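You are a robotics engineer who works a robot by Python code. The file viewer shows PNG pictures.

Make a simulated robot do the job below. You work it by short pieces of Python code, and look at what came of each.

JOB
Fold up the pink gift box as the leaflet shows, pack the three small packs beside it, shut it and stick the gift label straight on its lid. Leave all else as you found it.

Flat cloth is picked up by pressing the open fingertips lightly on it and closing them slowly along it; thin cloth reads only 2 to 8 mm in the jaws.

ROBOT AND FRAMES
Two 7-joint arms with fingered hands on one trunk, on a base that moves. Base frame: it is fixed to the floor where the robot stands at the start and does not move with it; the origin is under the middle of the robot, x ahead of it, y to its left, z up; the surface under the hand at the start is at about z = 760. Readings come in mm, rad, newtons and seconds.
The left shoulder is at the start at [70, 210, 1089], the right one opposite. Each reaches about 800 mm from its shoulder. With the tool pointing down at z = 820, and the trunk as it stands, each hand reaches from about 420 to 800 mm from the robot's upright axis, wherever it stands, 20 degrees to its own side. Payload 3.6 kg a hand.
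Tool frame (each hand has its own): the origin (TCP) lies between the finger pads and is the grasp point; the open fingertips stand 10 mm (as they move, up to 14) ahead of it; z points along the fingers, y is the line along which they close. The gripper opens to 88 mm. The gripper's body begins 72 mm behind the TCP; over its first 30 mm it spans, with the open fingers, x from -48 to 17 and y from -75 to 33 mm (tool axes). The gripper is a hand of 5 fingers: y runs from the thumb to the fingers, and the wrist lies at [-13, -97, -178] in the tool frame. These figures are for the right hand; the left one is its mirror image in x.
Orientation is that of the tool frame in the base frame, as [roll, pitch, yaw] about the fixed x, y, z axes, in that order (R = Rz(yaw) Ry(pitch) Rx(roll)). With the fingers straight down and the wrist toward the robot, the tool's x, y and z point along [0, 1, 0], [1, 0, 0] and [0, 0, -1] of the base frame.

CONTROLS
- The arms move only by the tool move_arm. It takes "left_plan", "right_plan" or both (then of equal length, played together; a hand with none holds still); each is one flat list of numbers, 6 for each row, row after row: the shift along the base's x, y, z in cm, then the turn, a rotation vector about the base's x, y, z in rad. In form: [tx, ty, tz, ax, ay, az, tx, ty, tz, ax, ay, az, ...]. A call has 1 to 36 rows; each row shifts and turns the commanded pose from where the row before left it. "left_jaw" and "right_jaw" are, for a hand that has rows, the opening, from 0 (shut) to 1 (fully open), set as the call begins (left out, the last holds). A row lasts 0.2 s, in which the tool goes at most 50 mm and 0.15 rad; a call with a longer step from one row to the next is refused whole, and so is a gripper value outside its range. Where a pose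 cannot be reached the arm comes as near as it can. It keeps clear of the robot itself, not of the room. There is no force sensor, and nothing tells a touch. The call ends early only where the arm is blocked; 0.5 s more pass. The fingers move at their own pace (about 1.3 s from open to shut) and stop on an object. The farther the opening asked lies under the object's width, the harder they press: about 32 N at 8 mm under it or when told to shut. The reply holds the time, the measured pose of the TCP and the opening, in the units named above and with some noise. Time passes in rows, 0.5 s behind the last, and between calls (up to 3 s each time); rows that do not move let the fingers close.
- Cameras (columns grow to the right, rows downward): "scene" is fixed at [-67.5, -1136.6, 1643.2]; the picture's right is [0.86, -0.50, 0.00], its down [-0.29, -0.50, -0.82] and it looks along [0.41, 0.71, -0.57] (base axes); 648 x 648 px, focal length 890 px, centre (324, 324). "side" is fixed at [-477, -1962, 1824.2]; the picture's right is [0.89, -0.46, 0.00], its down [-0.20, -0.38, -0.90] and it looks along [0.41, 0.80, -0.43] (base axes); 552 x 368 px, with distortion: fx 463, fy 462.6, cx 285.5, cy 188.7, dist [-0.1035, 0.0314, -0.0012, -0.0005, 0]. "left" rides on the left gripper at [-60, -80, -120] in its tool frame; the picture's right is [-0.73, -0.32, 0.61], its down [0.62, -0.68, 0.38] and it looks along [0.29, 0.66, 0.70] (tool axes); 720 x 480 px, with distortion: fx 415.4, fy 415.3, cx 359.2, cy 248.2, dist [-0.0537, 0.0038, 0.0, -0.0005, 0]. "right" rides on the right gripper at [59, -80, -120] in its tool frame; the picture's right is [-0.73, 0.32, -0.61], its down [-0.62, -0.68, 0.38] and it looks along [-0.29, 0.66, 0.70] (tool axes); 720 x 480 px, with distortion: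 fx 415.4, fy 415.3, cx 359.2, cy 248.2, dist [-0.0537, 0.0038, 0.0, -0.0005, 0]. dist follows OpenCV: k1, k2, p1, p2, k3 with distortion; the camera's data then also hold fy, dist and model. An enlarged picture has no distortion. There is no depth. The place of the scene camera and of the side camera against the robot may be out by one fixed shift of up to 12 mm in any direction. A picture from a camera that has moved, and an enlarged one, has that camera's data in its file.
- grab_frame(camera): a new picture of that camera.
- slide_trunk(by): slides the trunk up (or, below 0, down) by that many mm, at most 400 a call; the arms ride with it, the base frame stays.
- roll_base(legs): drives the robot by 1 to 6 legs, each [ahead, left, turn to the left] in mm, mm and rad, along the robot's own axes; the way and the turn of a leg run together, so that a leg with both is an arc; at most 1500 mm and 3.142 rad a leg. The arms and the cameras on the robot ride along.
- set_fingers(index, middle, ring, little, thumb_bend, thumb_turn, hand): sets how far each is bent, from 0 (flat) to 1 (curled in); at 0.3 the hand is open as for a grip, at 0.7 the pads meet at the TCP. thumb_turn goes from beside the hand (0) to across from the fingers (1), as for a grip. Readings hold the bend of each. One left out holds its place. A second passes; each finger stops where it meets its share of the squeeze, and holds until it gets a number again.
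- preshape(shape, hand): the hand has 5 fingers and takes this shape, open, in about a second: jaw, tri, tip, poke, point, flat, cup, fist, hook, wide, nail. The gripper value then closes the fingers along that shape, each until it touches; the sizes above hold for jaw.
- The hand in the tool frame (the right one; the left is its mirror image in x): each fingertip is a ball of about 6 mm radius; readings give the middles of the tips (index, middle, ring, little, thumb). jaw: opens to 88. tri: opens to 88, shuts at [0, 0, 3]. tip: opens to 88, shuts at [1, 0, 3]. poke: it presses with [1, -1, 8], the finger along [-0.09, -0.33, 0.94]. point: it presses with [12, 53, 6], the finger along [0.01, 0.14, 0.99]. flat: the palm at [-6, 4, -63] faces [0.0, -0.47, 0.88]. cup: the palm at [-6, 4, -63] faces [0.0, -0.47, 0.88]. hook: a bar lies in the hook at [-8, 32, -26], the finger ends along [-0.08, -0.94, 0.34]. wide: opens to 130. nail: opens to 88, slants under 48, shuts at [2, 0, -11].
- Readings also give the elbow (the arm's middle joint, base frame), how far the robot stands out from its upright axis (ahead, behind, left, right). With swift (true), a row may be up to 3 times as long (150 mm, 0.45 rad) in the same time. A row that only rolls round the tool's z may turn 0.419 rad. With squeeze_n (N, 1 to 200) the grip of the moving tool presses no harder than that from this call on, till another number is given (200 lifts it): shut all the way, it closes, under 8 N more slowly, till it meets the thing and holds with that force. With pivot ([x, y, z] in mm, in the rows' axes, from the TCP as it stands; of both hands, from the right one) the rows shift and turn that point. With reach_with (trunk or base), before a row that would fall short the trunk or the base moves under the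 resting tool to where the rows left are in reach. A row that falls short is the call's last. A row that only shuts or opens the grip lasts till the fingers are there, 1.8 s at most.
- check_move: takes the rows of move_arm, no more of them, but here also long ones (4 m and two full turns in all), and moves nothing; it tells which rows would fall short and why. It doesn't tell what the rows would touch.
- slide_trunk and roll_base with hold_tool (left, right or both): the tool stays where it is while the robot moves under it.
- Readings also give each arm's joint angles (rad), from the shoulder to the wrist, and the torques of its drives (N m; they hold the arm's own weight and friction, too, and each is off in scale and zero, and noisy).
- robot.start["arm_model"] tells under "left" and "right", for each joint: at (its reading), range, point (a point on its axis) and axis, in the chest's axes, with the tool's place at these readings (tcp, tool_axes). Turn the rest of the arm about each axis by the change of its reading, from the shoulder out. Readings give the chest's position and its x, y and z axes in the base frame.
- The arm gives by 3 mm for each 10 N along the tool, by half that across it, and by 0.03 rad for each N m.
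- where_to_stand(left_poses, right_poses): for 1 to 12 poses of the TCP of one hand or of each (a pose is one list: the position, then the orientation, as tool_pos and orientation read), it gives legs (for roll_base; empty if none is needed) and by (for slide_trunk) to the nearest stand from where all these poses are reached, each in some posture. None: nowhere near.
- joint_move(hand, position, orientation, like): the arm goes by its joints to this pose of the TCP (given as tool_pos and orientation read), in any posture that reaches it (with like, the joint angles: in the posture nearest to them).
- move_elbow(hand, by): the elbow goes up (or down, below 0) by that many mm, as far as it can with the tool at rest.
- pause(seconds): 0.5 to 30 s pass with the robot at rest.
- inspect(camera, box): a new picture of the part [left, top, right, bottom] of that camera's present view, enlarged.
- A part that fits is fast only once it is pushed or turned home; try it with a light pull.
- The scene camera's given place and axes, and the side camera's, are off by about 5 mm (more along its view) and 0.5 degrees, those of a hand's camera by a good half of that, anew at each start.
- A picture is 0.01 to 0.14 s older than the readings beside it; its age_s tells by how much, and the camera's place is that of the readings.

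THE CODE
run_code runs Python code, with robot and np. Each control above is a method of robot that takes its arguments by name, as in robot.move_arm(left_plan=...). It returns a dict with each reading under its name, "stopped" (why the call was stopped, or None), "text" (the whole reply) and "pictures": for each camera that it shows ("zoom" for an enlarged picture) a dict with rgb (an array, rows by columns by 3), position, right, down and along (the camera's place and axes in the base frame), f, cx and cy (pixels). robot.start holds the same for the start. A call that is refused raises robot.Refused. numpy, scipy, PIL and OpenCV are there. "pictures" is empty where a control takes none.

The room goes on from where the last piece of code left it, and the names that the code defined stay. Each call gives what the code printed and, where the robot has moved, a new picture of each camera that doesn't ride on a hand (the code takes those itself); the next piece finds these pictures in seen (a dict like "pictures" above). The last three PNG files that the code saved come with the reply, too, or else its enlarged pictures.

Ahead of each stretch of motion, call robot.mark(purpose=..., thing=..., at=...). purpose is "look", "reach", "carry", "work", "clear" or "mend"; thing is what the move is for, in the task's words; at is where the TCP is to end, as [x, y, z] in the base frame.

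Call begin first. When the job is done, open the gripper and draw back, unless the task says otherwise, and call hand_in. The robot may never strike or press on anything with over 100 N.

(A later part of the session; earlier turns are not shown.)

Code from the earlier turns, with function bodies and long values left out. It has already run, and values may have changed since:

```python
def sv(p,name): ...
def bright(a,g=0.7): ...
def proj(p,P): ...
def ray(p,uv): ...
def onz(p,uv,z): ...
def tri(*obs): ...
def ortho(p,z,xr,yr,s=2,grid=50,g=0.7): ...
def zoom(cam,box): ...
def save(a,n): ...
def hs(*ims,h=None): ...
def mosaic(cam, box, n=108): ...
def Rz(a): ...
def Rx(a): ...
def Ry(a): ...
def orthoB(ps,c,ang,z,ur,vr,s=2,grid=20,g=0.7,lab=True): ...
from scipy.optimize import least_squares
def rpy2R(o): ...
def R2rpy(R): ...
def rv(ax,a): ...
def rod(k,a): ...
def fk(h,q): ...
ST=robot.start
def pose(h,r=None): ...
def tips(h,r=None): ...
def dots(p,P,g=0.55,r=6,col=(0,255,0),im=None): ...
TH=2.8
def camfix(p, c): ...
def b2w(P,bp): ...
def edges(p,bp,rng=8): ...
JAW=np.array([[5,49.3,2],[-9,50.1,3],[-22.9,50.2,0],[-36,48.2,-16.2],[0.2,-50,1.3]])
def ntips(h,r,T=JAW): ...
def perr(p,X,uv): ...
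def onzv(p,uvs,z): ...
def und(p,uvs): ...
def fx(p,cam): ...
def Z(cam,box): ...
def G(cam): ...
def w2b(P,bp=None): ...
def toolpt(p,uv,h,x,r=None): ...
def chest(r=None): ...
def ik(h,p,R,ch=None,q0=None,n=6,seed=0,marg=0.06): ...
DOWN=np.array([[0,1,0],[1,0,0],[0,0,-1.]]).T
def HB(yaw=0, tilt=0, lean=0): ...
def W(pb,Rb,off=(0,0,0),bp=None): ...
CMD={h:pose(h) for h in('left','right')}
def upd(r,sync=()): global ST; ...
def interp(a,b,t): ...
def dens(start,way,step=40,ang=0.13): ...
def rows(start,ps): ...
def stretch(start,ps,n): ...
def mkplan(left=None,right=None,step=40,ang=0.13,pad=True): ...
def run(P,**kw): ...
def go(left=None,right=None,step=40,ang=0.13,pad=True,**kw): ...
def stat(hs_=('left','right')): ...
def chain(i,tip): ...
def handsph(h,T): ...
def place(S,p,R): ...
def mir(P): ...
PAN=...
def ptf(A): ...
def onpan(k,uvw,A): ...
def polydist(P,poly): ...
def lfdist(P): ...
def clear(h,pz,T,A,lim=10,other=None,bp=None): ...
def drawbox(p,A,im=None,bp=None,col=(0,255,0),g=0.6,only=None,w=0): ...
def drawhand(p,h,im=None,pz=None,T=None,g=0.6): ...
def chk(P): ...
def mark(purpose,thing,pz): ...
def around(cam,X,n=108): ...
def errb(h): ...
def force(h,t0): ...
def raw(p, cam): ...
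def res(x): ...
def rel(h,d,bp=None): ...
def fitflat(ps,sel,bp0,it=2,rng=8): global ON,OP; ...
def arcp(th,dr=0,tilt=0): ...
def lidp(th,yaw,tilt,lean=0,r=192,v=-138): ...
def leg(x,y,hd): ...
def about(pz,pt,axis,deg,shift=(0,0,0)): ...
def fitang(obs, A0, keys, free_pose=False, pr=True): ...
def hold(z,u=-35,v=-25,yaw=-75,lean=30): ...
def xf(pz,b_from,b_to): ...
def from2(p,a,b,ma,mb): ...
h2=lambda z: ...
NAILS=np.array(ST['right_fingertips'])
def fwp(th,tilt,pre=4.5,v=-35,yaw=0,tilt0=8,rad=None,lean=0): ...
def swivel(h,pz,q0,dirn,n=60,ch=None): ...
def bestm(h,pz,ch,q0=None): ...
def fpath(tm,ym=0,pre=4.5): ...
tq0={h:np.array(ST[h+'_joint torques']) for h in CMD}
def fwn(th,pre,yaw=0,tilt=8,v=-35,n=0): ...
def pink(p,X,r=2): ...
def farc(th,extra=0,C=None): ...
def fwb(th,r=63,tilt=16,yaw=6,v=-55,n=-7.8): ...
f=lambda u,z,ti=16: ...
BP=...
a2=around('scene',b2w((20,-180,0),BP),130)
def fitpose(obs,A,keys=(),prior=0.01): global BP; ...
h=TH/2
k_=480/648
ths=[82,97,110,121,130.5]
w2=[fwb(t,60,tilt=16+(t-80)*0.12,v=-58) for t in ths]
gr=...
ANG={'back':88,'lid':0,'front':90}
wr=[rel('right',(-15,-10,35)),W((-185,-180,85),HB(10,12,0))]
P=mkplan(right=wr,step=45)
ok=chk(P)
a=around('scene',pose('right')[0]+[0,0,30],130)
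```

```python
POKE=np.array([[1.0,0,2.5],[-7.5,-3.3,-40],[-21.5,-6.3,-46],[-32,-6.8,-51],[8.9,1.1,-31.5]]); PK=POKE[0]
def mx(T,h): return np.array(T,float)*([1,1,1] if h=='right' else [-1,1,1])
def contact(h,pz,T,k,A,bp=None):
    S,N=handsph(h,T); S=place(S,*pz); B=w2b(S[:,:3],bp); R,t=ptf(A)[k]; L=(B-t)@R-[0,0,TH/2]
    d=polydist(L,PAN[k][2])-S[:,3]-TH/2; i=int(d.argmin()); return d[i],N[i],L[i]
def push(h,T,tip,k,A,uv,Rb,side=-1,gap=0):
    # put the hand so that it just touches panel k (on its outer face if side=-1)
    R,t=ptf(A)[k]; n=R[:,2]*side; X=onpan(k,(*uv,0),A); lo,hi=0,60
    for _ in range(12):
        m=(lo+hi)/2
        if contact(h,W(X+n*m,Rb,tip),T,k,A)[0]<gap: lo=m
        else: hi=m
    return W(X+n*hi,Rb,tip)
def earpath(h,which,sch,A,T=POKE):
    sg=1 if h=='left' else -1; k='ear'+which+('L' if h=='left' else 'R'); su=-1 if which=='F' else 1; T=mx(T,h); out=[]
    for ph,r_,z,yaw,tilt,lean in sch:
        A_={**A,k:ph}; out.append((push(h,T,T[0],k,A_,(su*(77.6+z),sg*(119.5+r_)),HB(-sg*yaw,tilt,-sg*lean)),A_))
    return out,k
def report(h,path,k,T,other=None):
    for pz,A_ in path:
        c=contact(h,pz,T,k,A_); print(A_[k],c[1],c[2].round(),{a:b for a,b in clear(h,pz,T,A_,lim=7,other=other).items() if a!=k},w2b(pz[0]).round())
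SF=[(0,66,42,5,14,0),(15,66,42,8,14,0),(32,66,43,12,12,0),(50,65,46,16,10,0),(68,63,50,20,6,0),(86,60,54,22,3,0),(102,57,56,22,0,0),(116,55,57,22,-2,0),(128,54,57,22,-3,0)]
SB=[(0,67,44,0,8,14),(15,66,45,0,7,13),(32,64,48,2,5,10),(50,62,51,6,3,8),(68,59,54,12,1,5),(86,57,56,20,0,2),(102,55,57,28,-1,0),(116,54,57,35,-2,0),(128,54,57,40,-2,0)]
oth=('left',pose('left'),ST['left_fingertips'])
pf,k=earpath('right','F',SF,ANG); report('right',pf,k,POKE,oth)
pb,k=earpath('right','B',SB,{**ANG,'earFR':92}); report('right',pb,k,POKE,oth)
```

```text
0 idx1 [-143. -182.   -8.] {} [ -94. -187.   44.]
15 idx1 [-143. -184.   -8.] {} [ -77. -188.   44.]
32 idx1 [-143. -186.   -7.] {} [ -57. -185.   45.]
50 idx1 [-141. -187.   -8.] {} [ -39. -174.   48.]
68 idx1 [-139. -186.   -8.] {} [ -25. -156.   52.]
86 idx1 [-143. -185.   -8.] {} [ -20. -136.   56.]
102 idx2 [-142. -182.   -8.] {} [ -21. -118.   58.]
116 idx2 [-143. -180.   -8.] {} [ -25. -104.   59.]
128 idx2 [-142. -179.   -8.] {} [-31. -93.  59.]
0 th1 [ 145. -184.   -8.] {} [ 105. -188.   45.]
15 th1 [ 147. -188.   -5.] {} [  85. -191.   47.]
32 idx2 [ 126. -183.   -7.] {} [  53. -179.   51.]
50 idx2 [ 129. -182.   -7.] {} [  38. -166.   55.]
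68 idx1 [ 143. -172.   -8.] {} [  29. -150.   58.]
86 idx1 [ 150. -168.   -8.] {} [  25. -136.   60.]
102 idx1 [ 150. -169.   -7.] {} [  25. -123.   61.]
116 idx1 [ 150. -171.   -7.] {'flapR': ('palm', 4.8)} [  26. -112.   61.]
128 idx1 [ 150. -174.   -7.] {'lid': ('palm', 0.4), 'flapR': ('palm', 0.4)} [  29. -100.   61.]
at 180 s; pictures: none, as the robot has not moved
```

```python
SF[-1]=(131,54,57,22,-3,0)
pf,k=earpath('right','F',SF,ANG)
st=W((-108,-186,48),HB(5,14,0),PK)
back=[W((-14,-122,60),HB(20,-2,0),PK),W((5,-150,62),HB(14,-2,4),PK)]
tq0['left']=np.array(ST['left_joint torques'])
P=mkplan(left=[rel('left',(0,0,-4))+(2,)],right=[st]+[p[0] for p in pf],step=30,pad=False); ok=chk(P)
if ok:
    mark('work','front right ear of the pink gift box',pf[-1][0]); r=run(P); print(ST['right_fingertips'][0],force('left',tq0['left'])[0])
    z1=around('scene',b2w((-20,-110,30),BP),130); d1=G('left')
    r=go(right=back,step=30)
    a=around('scene',b2w((-20,-110,30),BP),130); gl=G('left')
    save(hs(drawbox(z1,{**ANG,'earFR':131},g=.5),drawbox(a,{**ANG,'earFR':92},g=.5)),'g1.png')
    save(hs(drawbox(d1,{**ANG,'earFR':131}),drawbox(gl,{**ANG,'earFR':92})),'g2.png')
```

```text
every row is in reach
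left t 183.1 box [ 2.6 12.1 11.1] err [3.8 0.  3.2] rot 0.006 w 79.5 bend [0.3, 0.3, 0.3, 0.3, 0.38, 0.99] q [1.656, 0.497, -1.899, 1.431, 2.128, -0.714, -0.651]
right t 183.1 box [-33.7 -90.4  59.8] err [-0.9  0.2  0.3] rot 0.004 w 0.0 bend [0.7, 0.93, 0.95, 0.96, 1.0, 1.0] q [2.014, 0.607, -2.124, 1.944, 1.25, -0.834, 1.117]
[2.1, 1.8, 3.5] [5.8 1.6 7.9]
right t 185.7 box [   5.6 -150.5   65.9] err [0.3 0.6 1.4] rot 0.005 w 0.0 bend [0.72, 0.93, 0.95, 0.96, 1.0, 1.0] q [2.011, 0.731, -2.149, 1.833, 1.332, -0.778, 1.016]
at 187 s; pictures: scene, side, g1.png, g2.png
```

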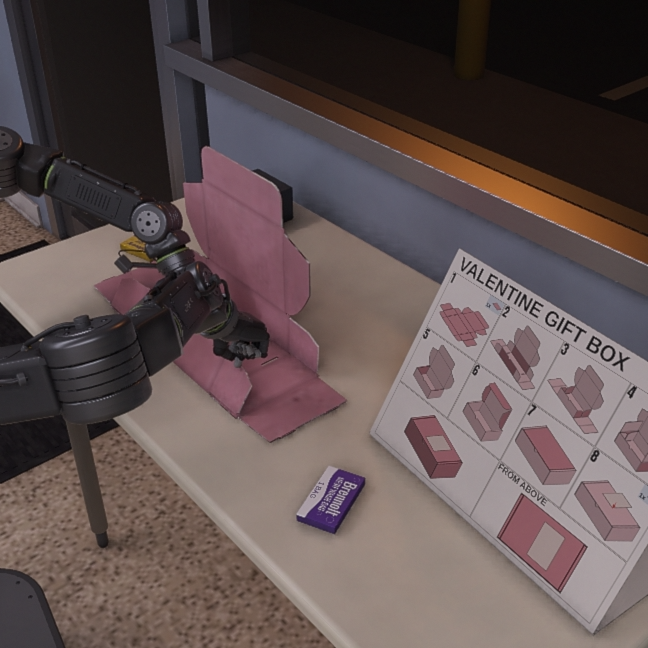

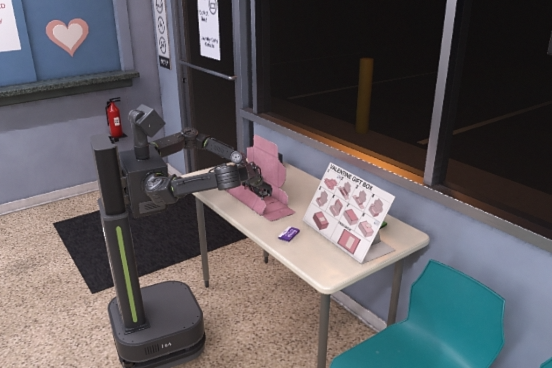

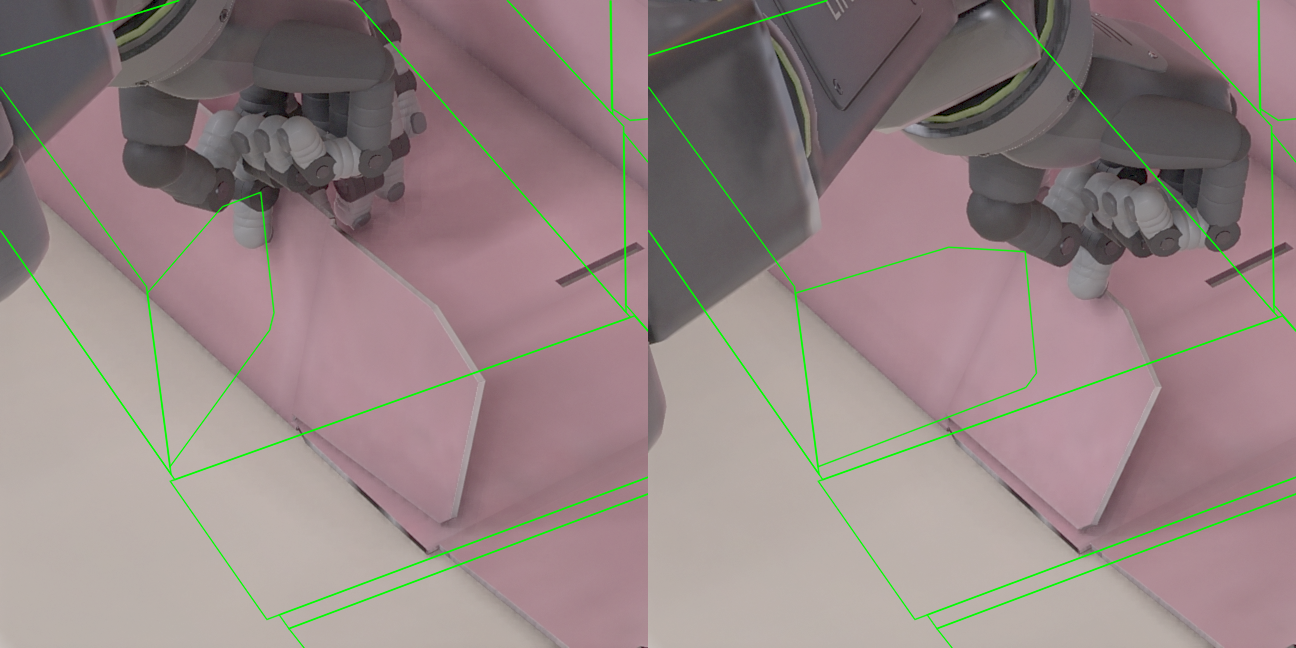

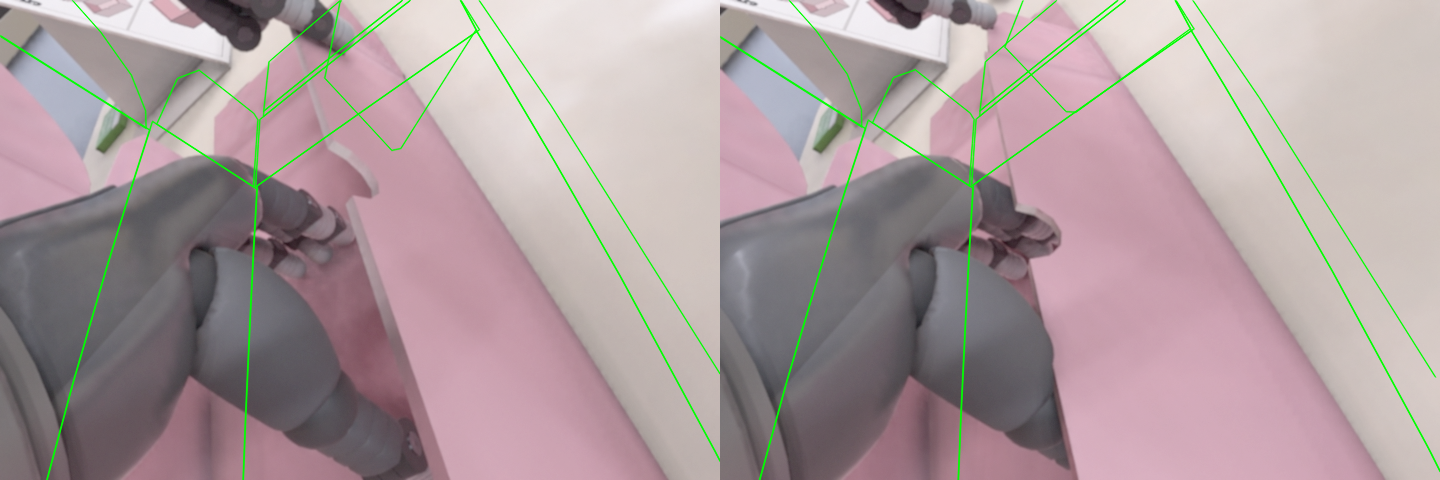

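```python
t=[rel('right',(-30,-12,4)),rel('right',(-65,-25,25))]
mark('mend','front right ear of the pink gift box',t[-1])
r=go(right=t,step=25)
zz=Z('scene',[60,180,380,500]); zd=Z('side',[200,140,330,230])
a=around('scene',b2w((0,-180,0),BP),160)
save(hs(bright(zz['rgb']),bright(a['rgb'])),'g1.png'); gl=G('left'); gr=G('right'); save(hs(bright(gl['rgb']),bright(gr['rgb'])),'g2.png')
print(w2b(tips('left')),force('left',tq0['left']))
```

```text
right t 188.9 box [ -61.1 -176.1   90.9] err [-1.5 -0.   1.4] rot 0.004 w 0.0 bend [0.71, 0.93, 0.95, 0.96, 1.0, 1.0] q [2.145, 0.929, -2.171, 2.119, 1.285, -0.878, 1.079]
[[  6.713 -36.08   10.388]
 [ 21.152 -34.546   9.194]
 [ 34.276 -30.675  10.848]
 [ 47.651 -25.135  26.846]
 [-13.136  58.677   9.058]] (array([1.1, 0.9, 8. ]), array([-4.73, -0.21, -2.47,  1.11, -0.19, -0.25, -0.05]))
at 192 s; pictures: scene, side, g1.png, g2.png
```

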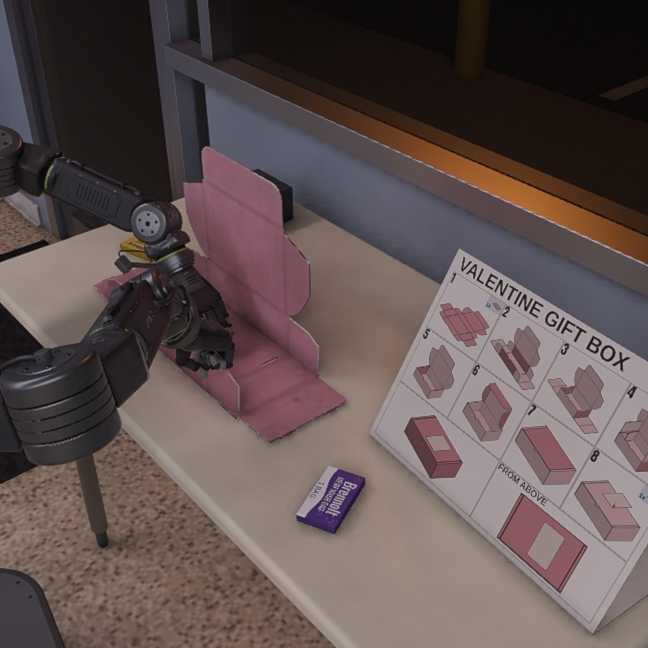

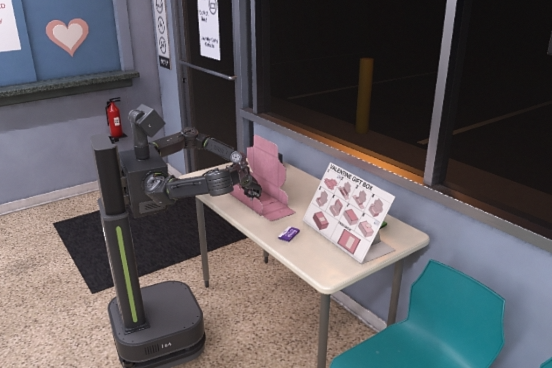

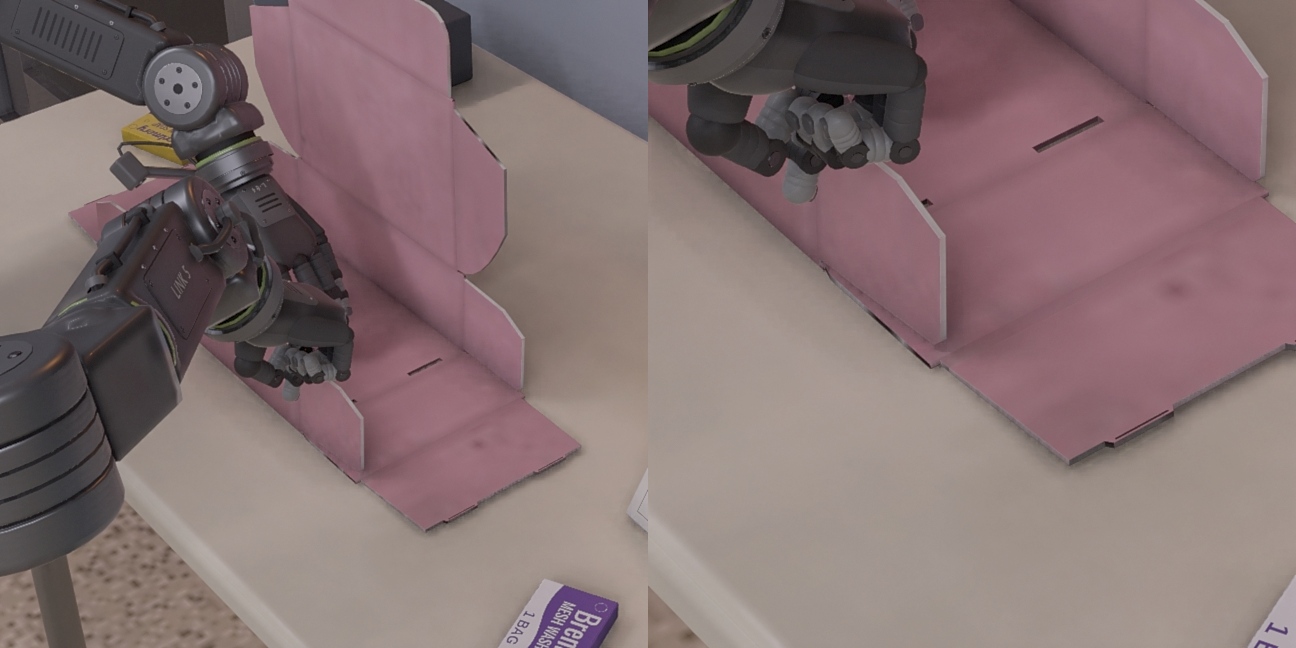

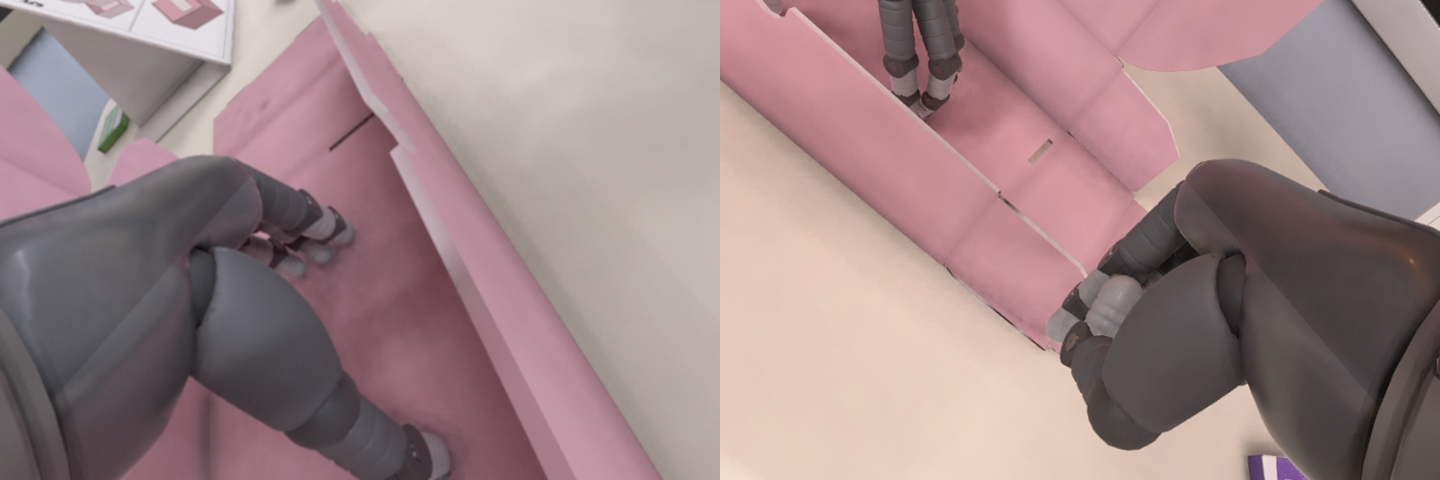

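```python
h=TH/2
g0=from2(zz,(426,528),(580,446),(-73.5,-273.5),(73.5,-273.5)); BP=g0
ANG=fitpose([(zz,'inR',(-73.5,-273.5,h),(426,528)),(zz,'inR',(73.5,-273.5,h),(580,445.5)),(a,'base',(58.5,-114.2,h),(1097-648,117)),(a,'base',(26,-114.2,h),(1032-648,149)),(a,'inR',(-73.5,-273.5,h),(1069-648,460)),
 (zz,'inL',(-73.5,273.5,h),(68,213)),(a,'earFR',(-134,-195,0),(943-648,236)),(a,'earFR',(-86,-195,0),(944-648,339)),(a,'earBR',(134,-195,0),(1266-648,76)),(a,'earBR',(86,-195,0),(1264-648,178)),(gr,'front',(-152,-119.5,0),(280,192)),(gr,'back',(152,-119.5,0),(403,63)),(zz,'flapR',(278,-175.5,0),(505,168))],ANG,['front','back','lid','earFR','earBR'])
print(BP,np.degrees(BP[2]),w2b(tips('left')),w2b([*ST['robot x, y, heading'][:2],0]))
save(hs(drawbox(zz,ANG),drawbox(gr,ANG)),'g1.png')
```

```text
dpose [-3.4 -1.5] 0.53 {'front': 93.6, 'back': 85.6, 'lid': 5.5, 'earFR': 4.5, 'earBR': 0.5} [-0.5  2.1  1.   0.5  0.4 -1.1  0.4 -1.4  0.1  0.9  0.1  2.8  0.   0.1  0.2  0.4  0.7  0.1 -0.7 -0.1 -1.6 -1.3 -1.8  0.1 -0.  -0. ]
[367.551  19.485   0.151 759.945] 8.636650996494751 [[-24.744 -47.198  10.388]
 [-10.245 -47.987   9.194]
 [  3.329 -46.26   10.848]
 [ 17.416 -42.924  26.846]
 [-29.221  49.512   9.058]] [-576.865   64.776 -759.945]
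at 192 s; pictures: g1.png
```

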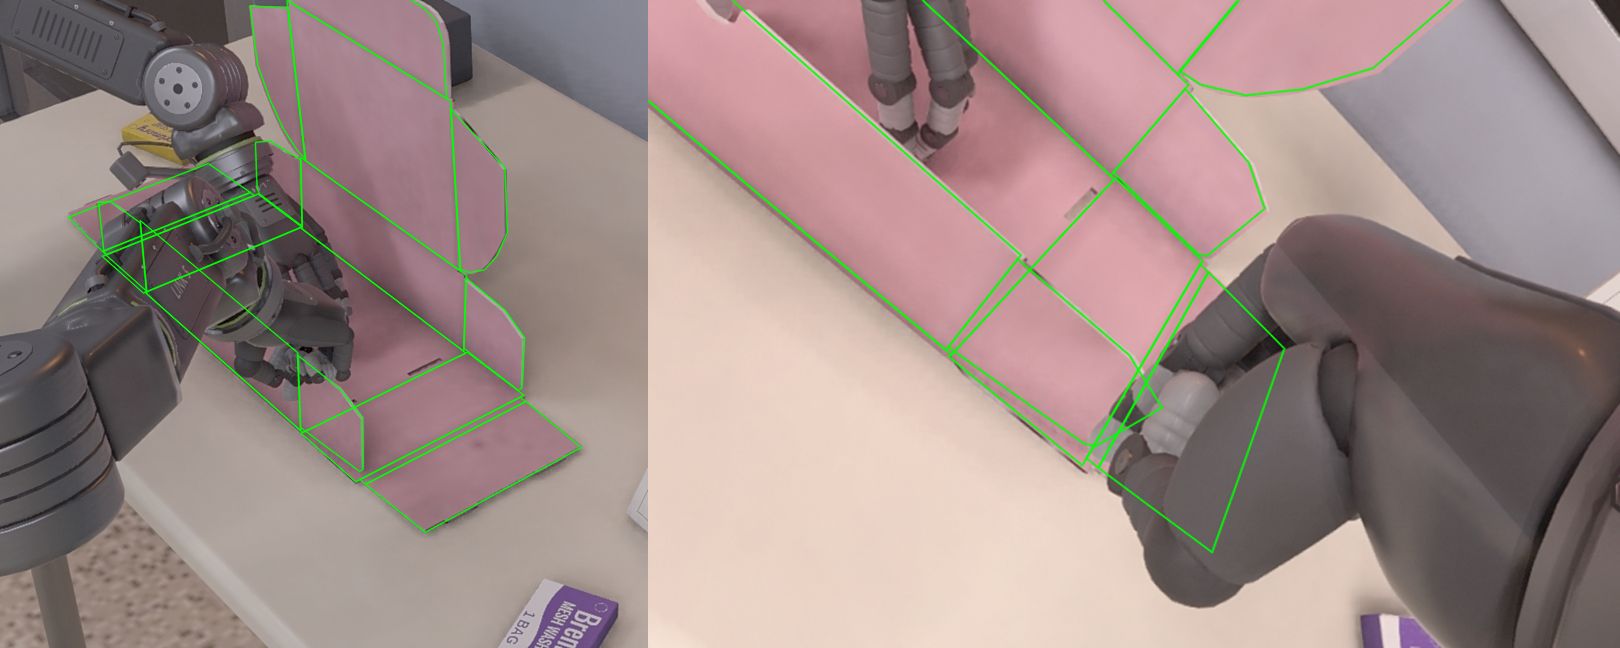

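```python
def earpath(h,which,sch,A,T=JAW,ti=1):
    sg=1 if h=='left' else -1; k='ear'+which+('L' if h=='left' else 'R'); su=-1 if which=='F' else 1; T=mx(T,h); out=[]
    for ph,r_,z,yaw,tilt,lean in sch:
        A_={**A,k:ph}; out.append((push(h,T,T[ti],k,A_,(su*(77.6+z),sg*(119.5+r_)),HB(-sg*yaw,tilt,-sg*lean)),A_))
    return out,k
SF=[(5,54,17,18,0,0),(20,54,17,30,0,0),(36,54,17,43,0,0),(52,55,17,56,0,0),(68,56,18,68,0,0),(84,57,19,79,0,0),(100,58,20,88,0,0),(116,58,20,95,0,0),(131,58,20,100,0,0)]
SB=[(0,76,24,0,-18,8),(15,74,24,2,-18,7),(32,72,24,6,-18,6),(50,70,24,12,-17,4),(68,66,24,20,-16,2),(86,60,24,30,-14,0),(102,56,24,40,-12,0),(116,54,24,50,-10,0),(131,54,24,58,-8,0)]
oth=('left',pose('left'),ST['left_fingertips'])
pf,k=earpath('right','F',SF,ANG); report('right',pf,k,JAW,oth)
pb,k=earpath('right','B',SB,{**ANG,'earFR':92}); report('right',pb,k,JAW,oth)
st=W((-100,-178,20),HB(14,0,0),JAW[1])
P=mkplan(right=[W((-105,-180,85),HB(8,0,0),JAW[1]),st]+[p[0] for p in pf],step=30); chk(P)
```

```text
5 ring1 [-111. -186.   -8.] {} [-137. -181.   21.]
20 ring1 [-111. -186.   -8.] {} [-120. -192.   20.]
36 mid1 [-108. -172.   -8.] {'outR': ('mid2', 6.8)} [-100. -199.   19.]
52 mid1 [-108. -173.   -8.] {'outR': ('mid2', 6.0)} [ -79. -200.   18.]
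68 mid1 [-109. -174.   -8.] {'outR': ('mid2', 6.2)} [ -58. -196.   18.]
84 mid1 [-109. -176.   -8.] {'outR': ('mid2', 6.7)} [ -41. -187.   18.]
100 mid1 [-110. -178.   -8.] {} [ -29. -173.   19.]
116 mid1 [-110. -178.   -8.] {} [ -24. -157.   19.]
131 idx1 [-111. -163.   -8.] {} [ -25. -143.   20.]
0 idx0 [ 139. -185.   -9.] {} [  44. -189.   43.]
15 idx0 [ 139. -183.   -9.] {} [  28. -189.   44.]
32 idx0 [ 139. -183.   -9.] {} [  10. -188.   45.]
50 idx0 [ 138. -185.   -9.] {} [  -6. -183.   45.]
68 idx0 [ 138. -187.   -9.] {} [ -19. -175.   45.]
86 idx0 [ 137. -190.   -9.] {} [ -23. -162.   43.]
102 mid0 [ 138. -172.   -9.] {'earFR': ('idx1', 3.8)} [ -20. -150.   42.]
116 mid0 [ 138. -175.   -9.] {} [ -14. -143.   40.]
131 mid0 [ 139. -178.   -9.] {} [  -4. -133.   38.]
every row is in reach
at 194 s; pictures: scene, side
```

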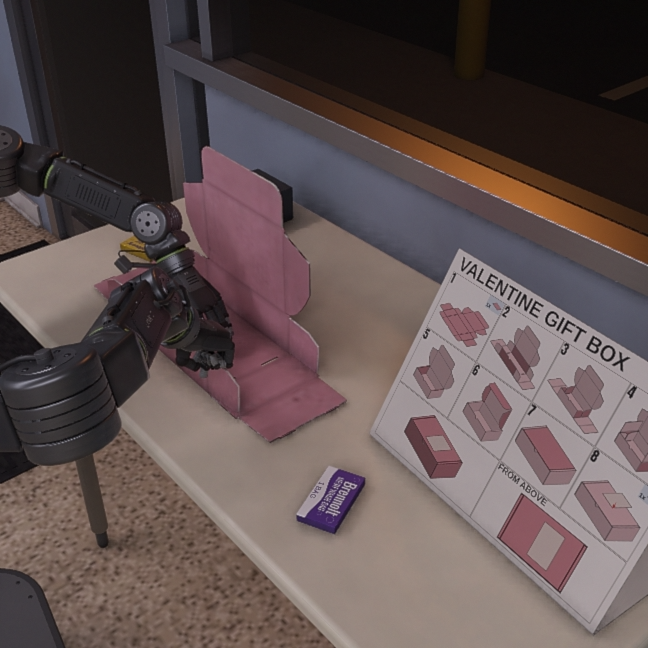

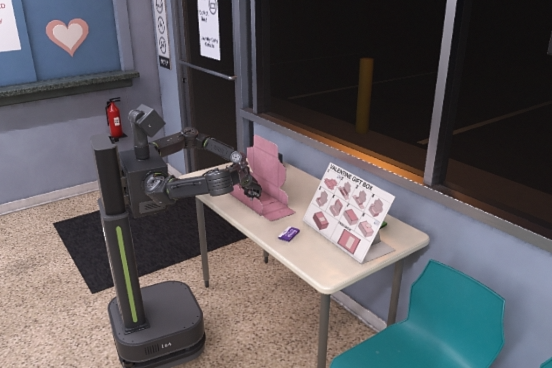

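```python
mark('work','front right ear of the pink gift box',pf[-1][0])
print(clear('right',pose('right'),JAW,ANG,lim=12))
r=upd(robot.preshape(shape='jaw',hand='right'))
P=mkplan(left=[rel('left',(0,0,-4.5))+(2,)],right=[W((-104,-180,80),HB(8,0,0),JAW[1]),st]+[p[0] for p in pf[:4]],step=30,pad=False)
r=run(P); print(force('left',tq0['left'])[0],ST['right_fingertips'])
a=around('scene',b2w((-20,-150,30),BP),170); gr=G('right')
save(hs(drawbox(a,{**ANG,'earFR':52},g=.5),drawbox(gr,{**ANG,'earFR':52})),'g1.png')
```

```text
{}
left t 199.9 box [-23.4   1.1  10.2] err [ 1.5 -0.4  6.8] rot 0.006 w 77.7 bend [0.3, 0.3, 0.3, 0.3, 0.38, 0.97] q [1.656, 0.497, -1.899, 1.431, 2.126, -0.716, -0.648]
right t 199.9 box [ -79.2 -200.5   17.1] err [-0.6  0.  -0.7] rot 0.006 w 80.8 bend [0.31, 0.3, 0.3, 0.3, 0.3, 0.97] q [1.744, 0.93, -1.96, 1.684, 2.009, -0.744, -0.606]
[ 0.2  1.5 16.5] [[4.6, 50.6, 2.0], [-9.4, 50.2, 2.9], [-23.4, 49.8, 1.2], [-35.9, 47.8, -16.0], [0.2, -50.8, 1.3]]
at 201 s; pictures: scene, side, g1.png
```

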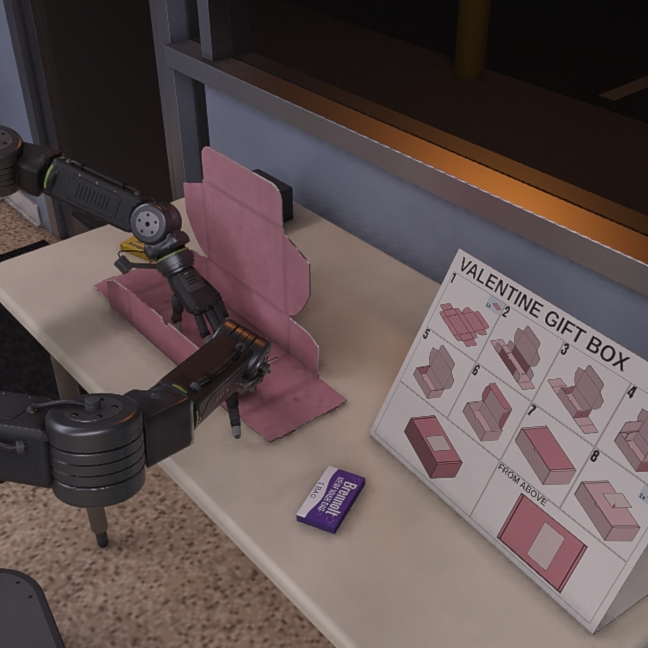

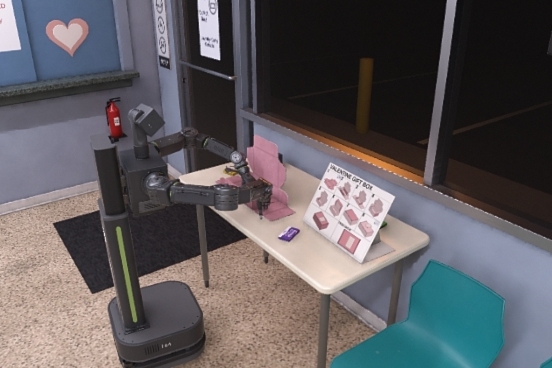

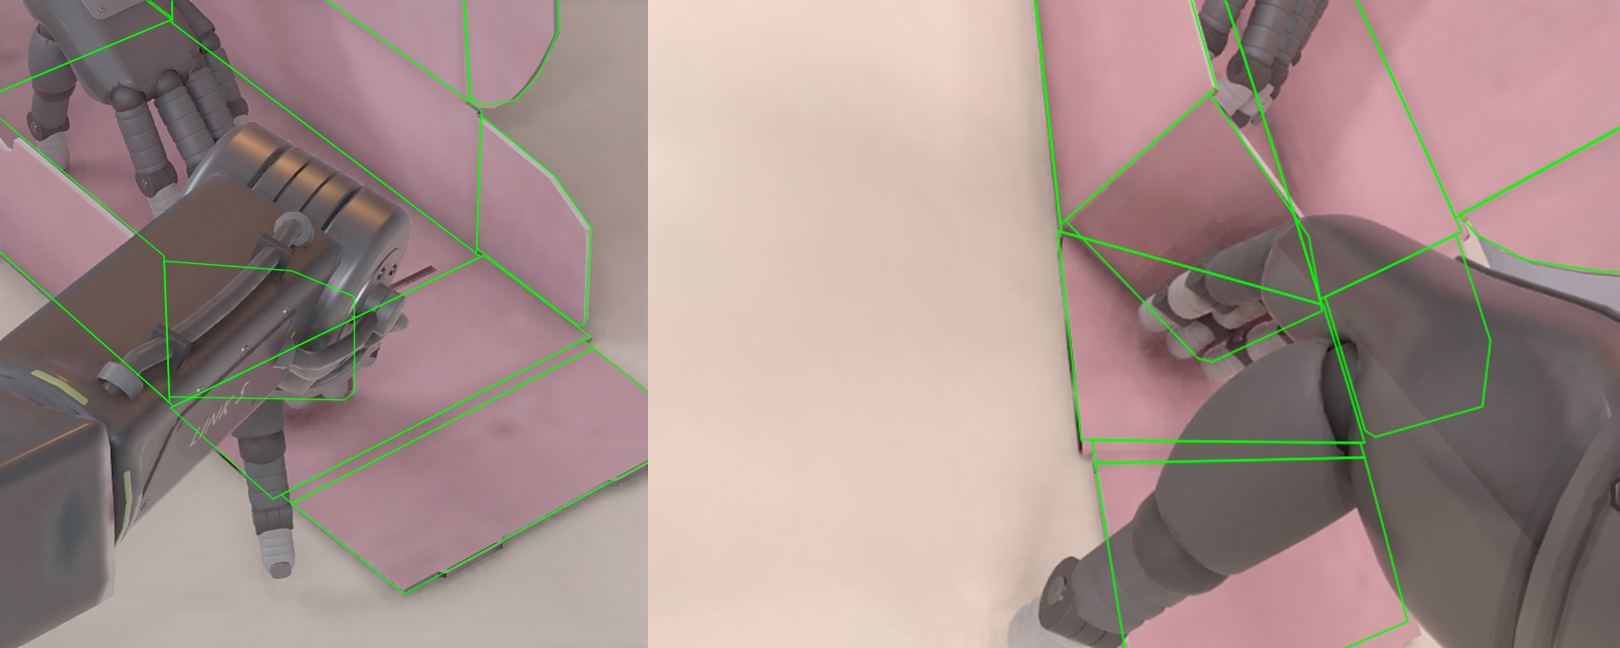

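```python
P=mkplan(right=[p[0] for p in pf[4:]],step=30); ok=chk(P)
if ok:
    r=run(P); g1=G('right')
    bk=[pf[-3][0],W((-18,-146,24),HB(72,0,0),JAW[1])]
    r=go(right=bk,step=30)
    a=around('scene',b2w((-20,-150,30),BP),170); gr=G('right'); gl=G('left')
    save(hs(drawbox(g1,{**ANG,'earFR':131}),drawbox(gr,{**ANG,'earFR':92})),'g1.png'); save(hs(drawbox(a,{**ANG,'earFR':92},g=.5),drawbox(gl,{**ANG,'earFR':92})),'g2.png')
```

```text
every row is in reach
right t 205.7 box [ -25.9 -141.2   20.1] err [-0.8  1.8  0.4] rot 0.004 w 86.8 bend [0.32, 0.3, 0.3, 0.3, 0.29, 0.97] q [1.552, 0.468, -1.726, 0.997, 2.293, -1.34, -1.506]
right t 208.2 box [ -43.6 -191.7   27.6] err [-1.6 -0.8  0.6] rot 0.004 w 85.2 bend [0.31, 0.3, 0.3, 0.3, 0.29, 0.97] q [1.607, 0.764, -1.782, 1.368, 2.189, -0.998, -1.033]
at 210 s; pictures: scene, side, g1.png, g2.png
```

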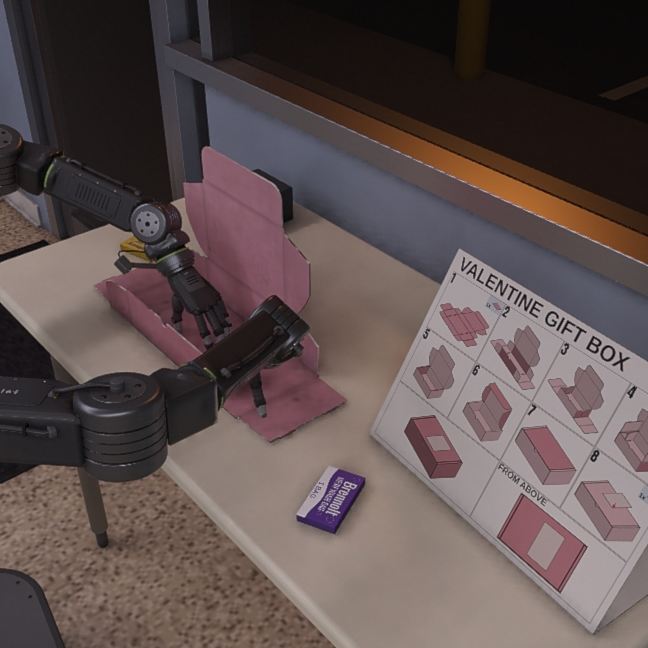

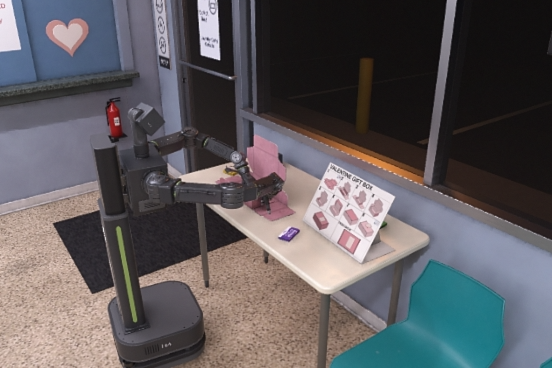

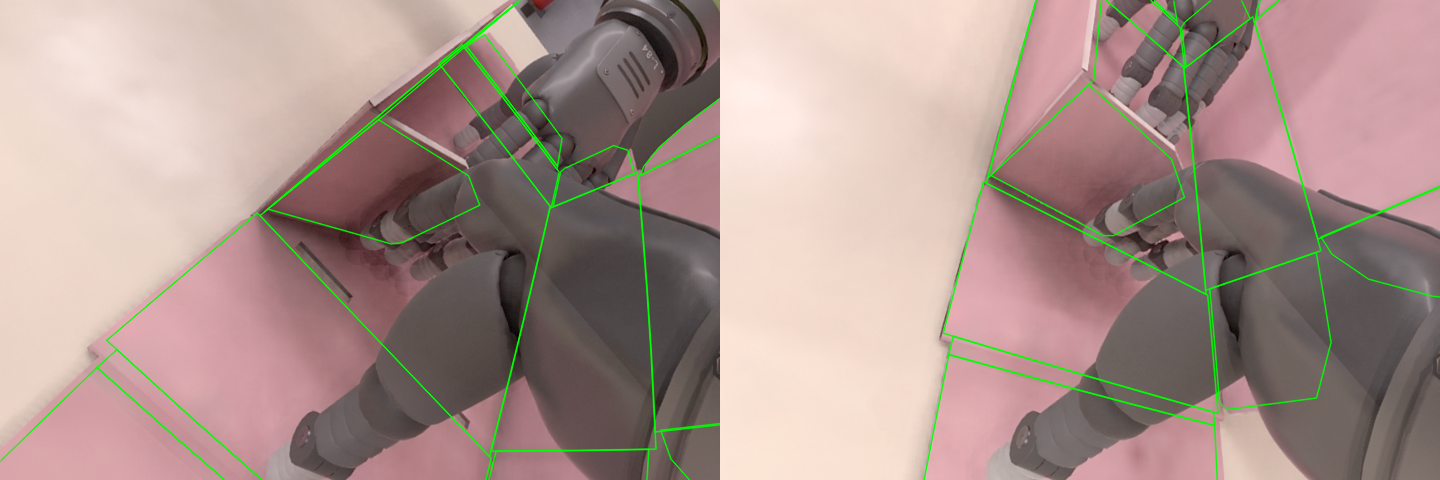

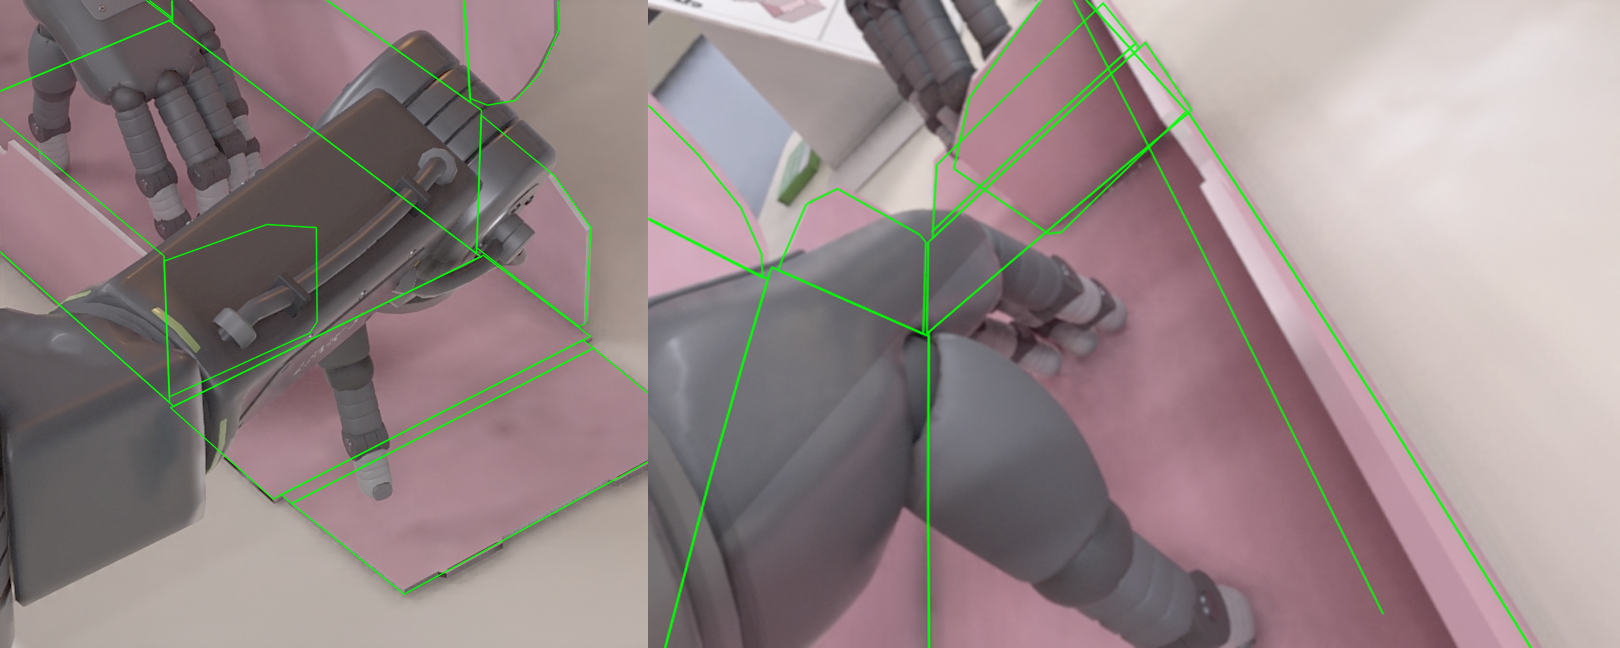

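```python
k_=480/648
A=fitang([(gr,'front',(-152,-119.5),(365,70)),(gr,'earFR',(-146,-170),(452,142)),(gr,'earFR',(-134,-195),(464,167)),(gl,'earFR',(-134,-195),((960-648)*k_,163*k_)),(gl,'earFR',(-146,-170),((968-648)*k_,108*k_))],{**ANG,'earFR':92},['front','earFR'])
ANG=A
SB=[(0,76,22,0,-25,8),(15,74,22,2,-25,7),(32,72,22,6,-24,6),(50,70,22,12,-21,4),(68,66,22,22,-17,2),(86,60,22,34,-12,0),(102,55,22,46,-7,0),(116,53,22,56,-3,0),(131,52,22,64,0,0)]
pb,k=earpath('right','B',SB,ANG); report('right',pb,k,JAW,oth)
app=[W((25,-228,40),HB(40,-12,4),JAW[1]),W((80,-232,30),HB(12,-22,8),JAW[1]),W((100,-212,24),HB(2,-25,8),JAW[1])]
P=mkplan(right=app+[p[0] for p in pb],step=30); chk(P); print(len(P['right']))
print([clear('right',w,JAW,ANG,lim=5) for w in dens(CMD['right'],app+[pb[0][0]],20)])
```

```text
{'front': np.float64(90.9), 'earFR': np.float64(101.3)} [] [ 0.5  1.6 -1.4 -1.8 -0.2  1.8 -2.2  3.6  1.4 -4.1]
0 idx2 [ 103. -182.   -7.] {} [  44. -190.   46.]
15 idx2 [ 102. -181.   -7.] {} [  29. -190.   47.]
32 idx2 [ 102. -181.   -7.] {} [  11. -187.   48.]
50 idx0 [ 136. -183.   -9.] {} [  -6. -182.   46.]
68 idx0 [ 136. -187.   -9.] {} [ -18. -177.   44.]
86 idx0 [ 135. -192.   -9.] {} [ -23. -165.   40.]
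102 mid0 [ 137. -174.   -9.] {} [ -17. -153.   35.]
116 mid1 [ 112. -173.   -8.] {'earFR': ('idx1', 5.9)} [  -8. -145.   32.]
131 ring1 [ 116. -160.   -8.] {} [   2. -137.   29.]
every row is in reach
25
[{}, {}, {}, {}, {}, {}, {}, {}, {}, {}, {}, {}, {'earBR': ('idx2', 0.6)}]
at 212 s; pictures: scene, side
```

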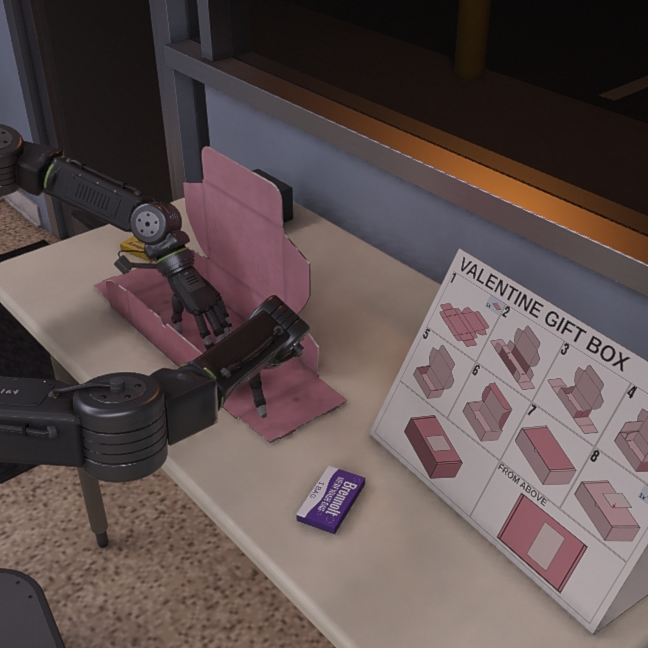

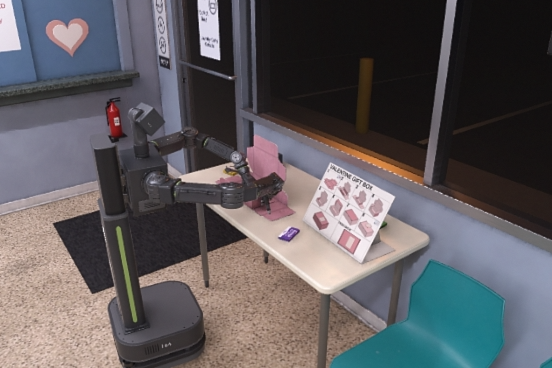

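```python
ANG['earFR']=98
SB[-1]=(128,52,22,63,0,0); pb,k=earpath('right','B',SB,ANG)
mark('work','back right ear of the pink gift box',pb[-1][0])
r=go(right=app+[p[0] for p in pb],step=35); g1=G('right'); print(force('left',tq0['left'])[0])
r=go(right=[pb[-2][0],W((8,-150,32),HB(48,-5,0),JAW[1]),W((0,-175,60),HB(35,-5,0),JAW[1])],step=30)
A={**ANG,'earBR':95}
a=around('scene',b2w((0,-150,30),BP),170); gr=G('right'); gl=G('left')
save(hs(drawbox(g1,{**ANG,'earBR':128}),drawbox(gr,A)),'g1.png'); save(hs(drawbox(a,A,g=.5),drawbox(gl,A)),'g2.png')
```

```text
right t 218.3 box [   0.5 -137.4   29.6] err [-0.1  1.3  0.8] rot 0.004 w 87.5 bend [0.3, 0.31, 0.3, 0.3, 0.29, 0.97] q [1.609, 0.597, -1.799, 1.272, 2.119, -0.874, -0.799]
[ 1.2  0.  17.3]
right t 220.8 box [ -46.  -194.9   68.5] err [-0.2  1.2  1.1] rot 0.002 w 87.8 bend [0.3, 0.3, 0.3, 0.3, 0.29, 0.97] q [1.906, 0.812, -2.051, 1.66, 1.784, -0.763, 0.0]
at 222 s; pictures: scene, side, g1.png, g2.png
```

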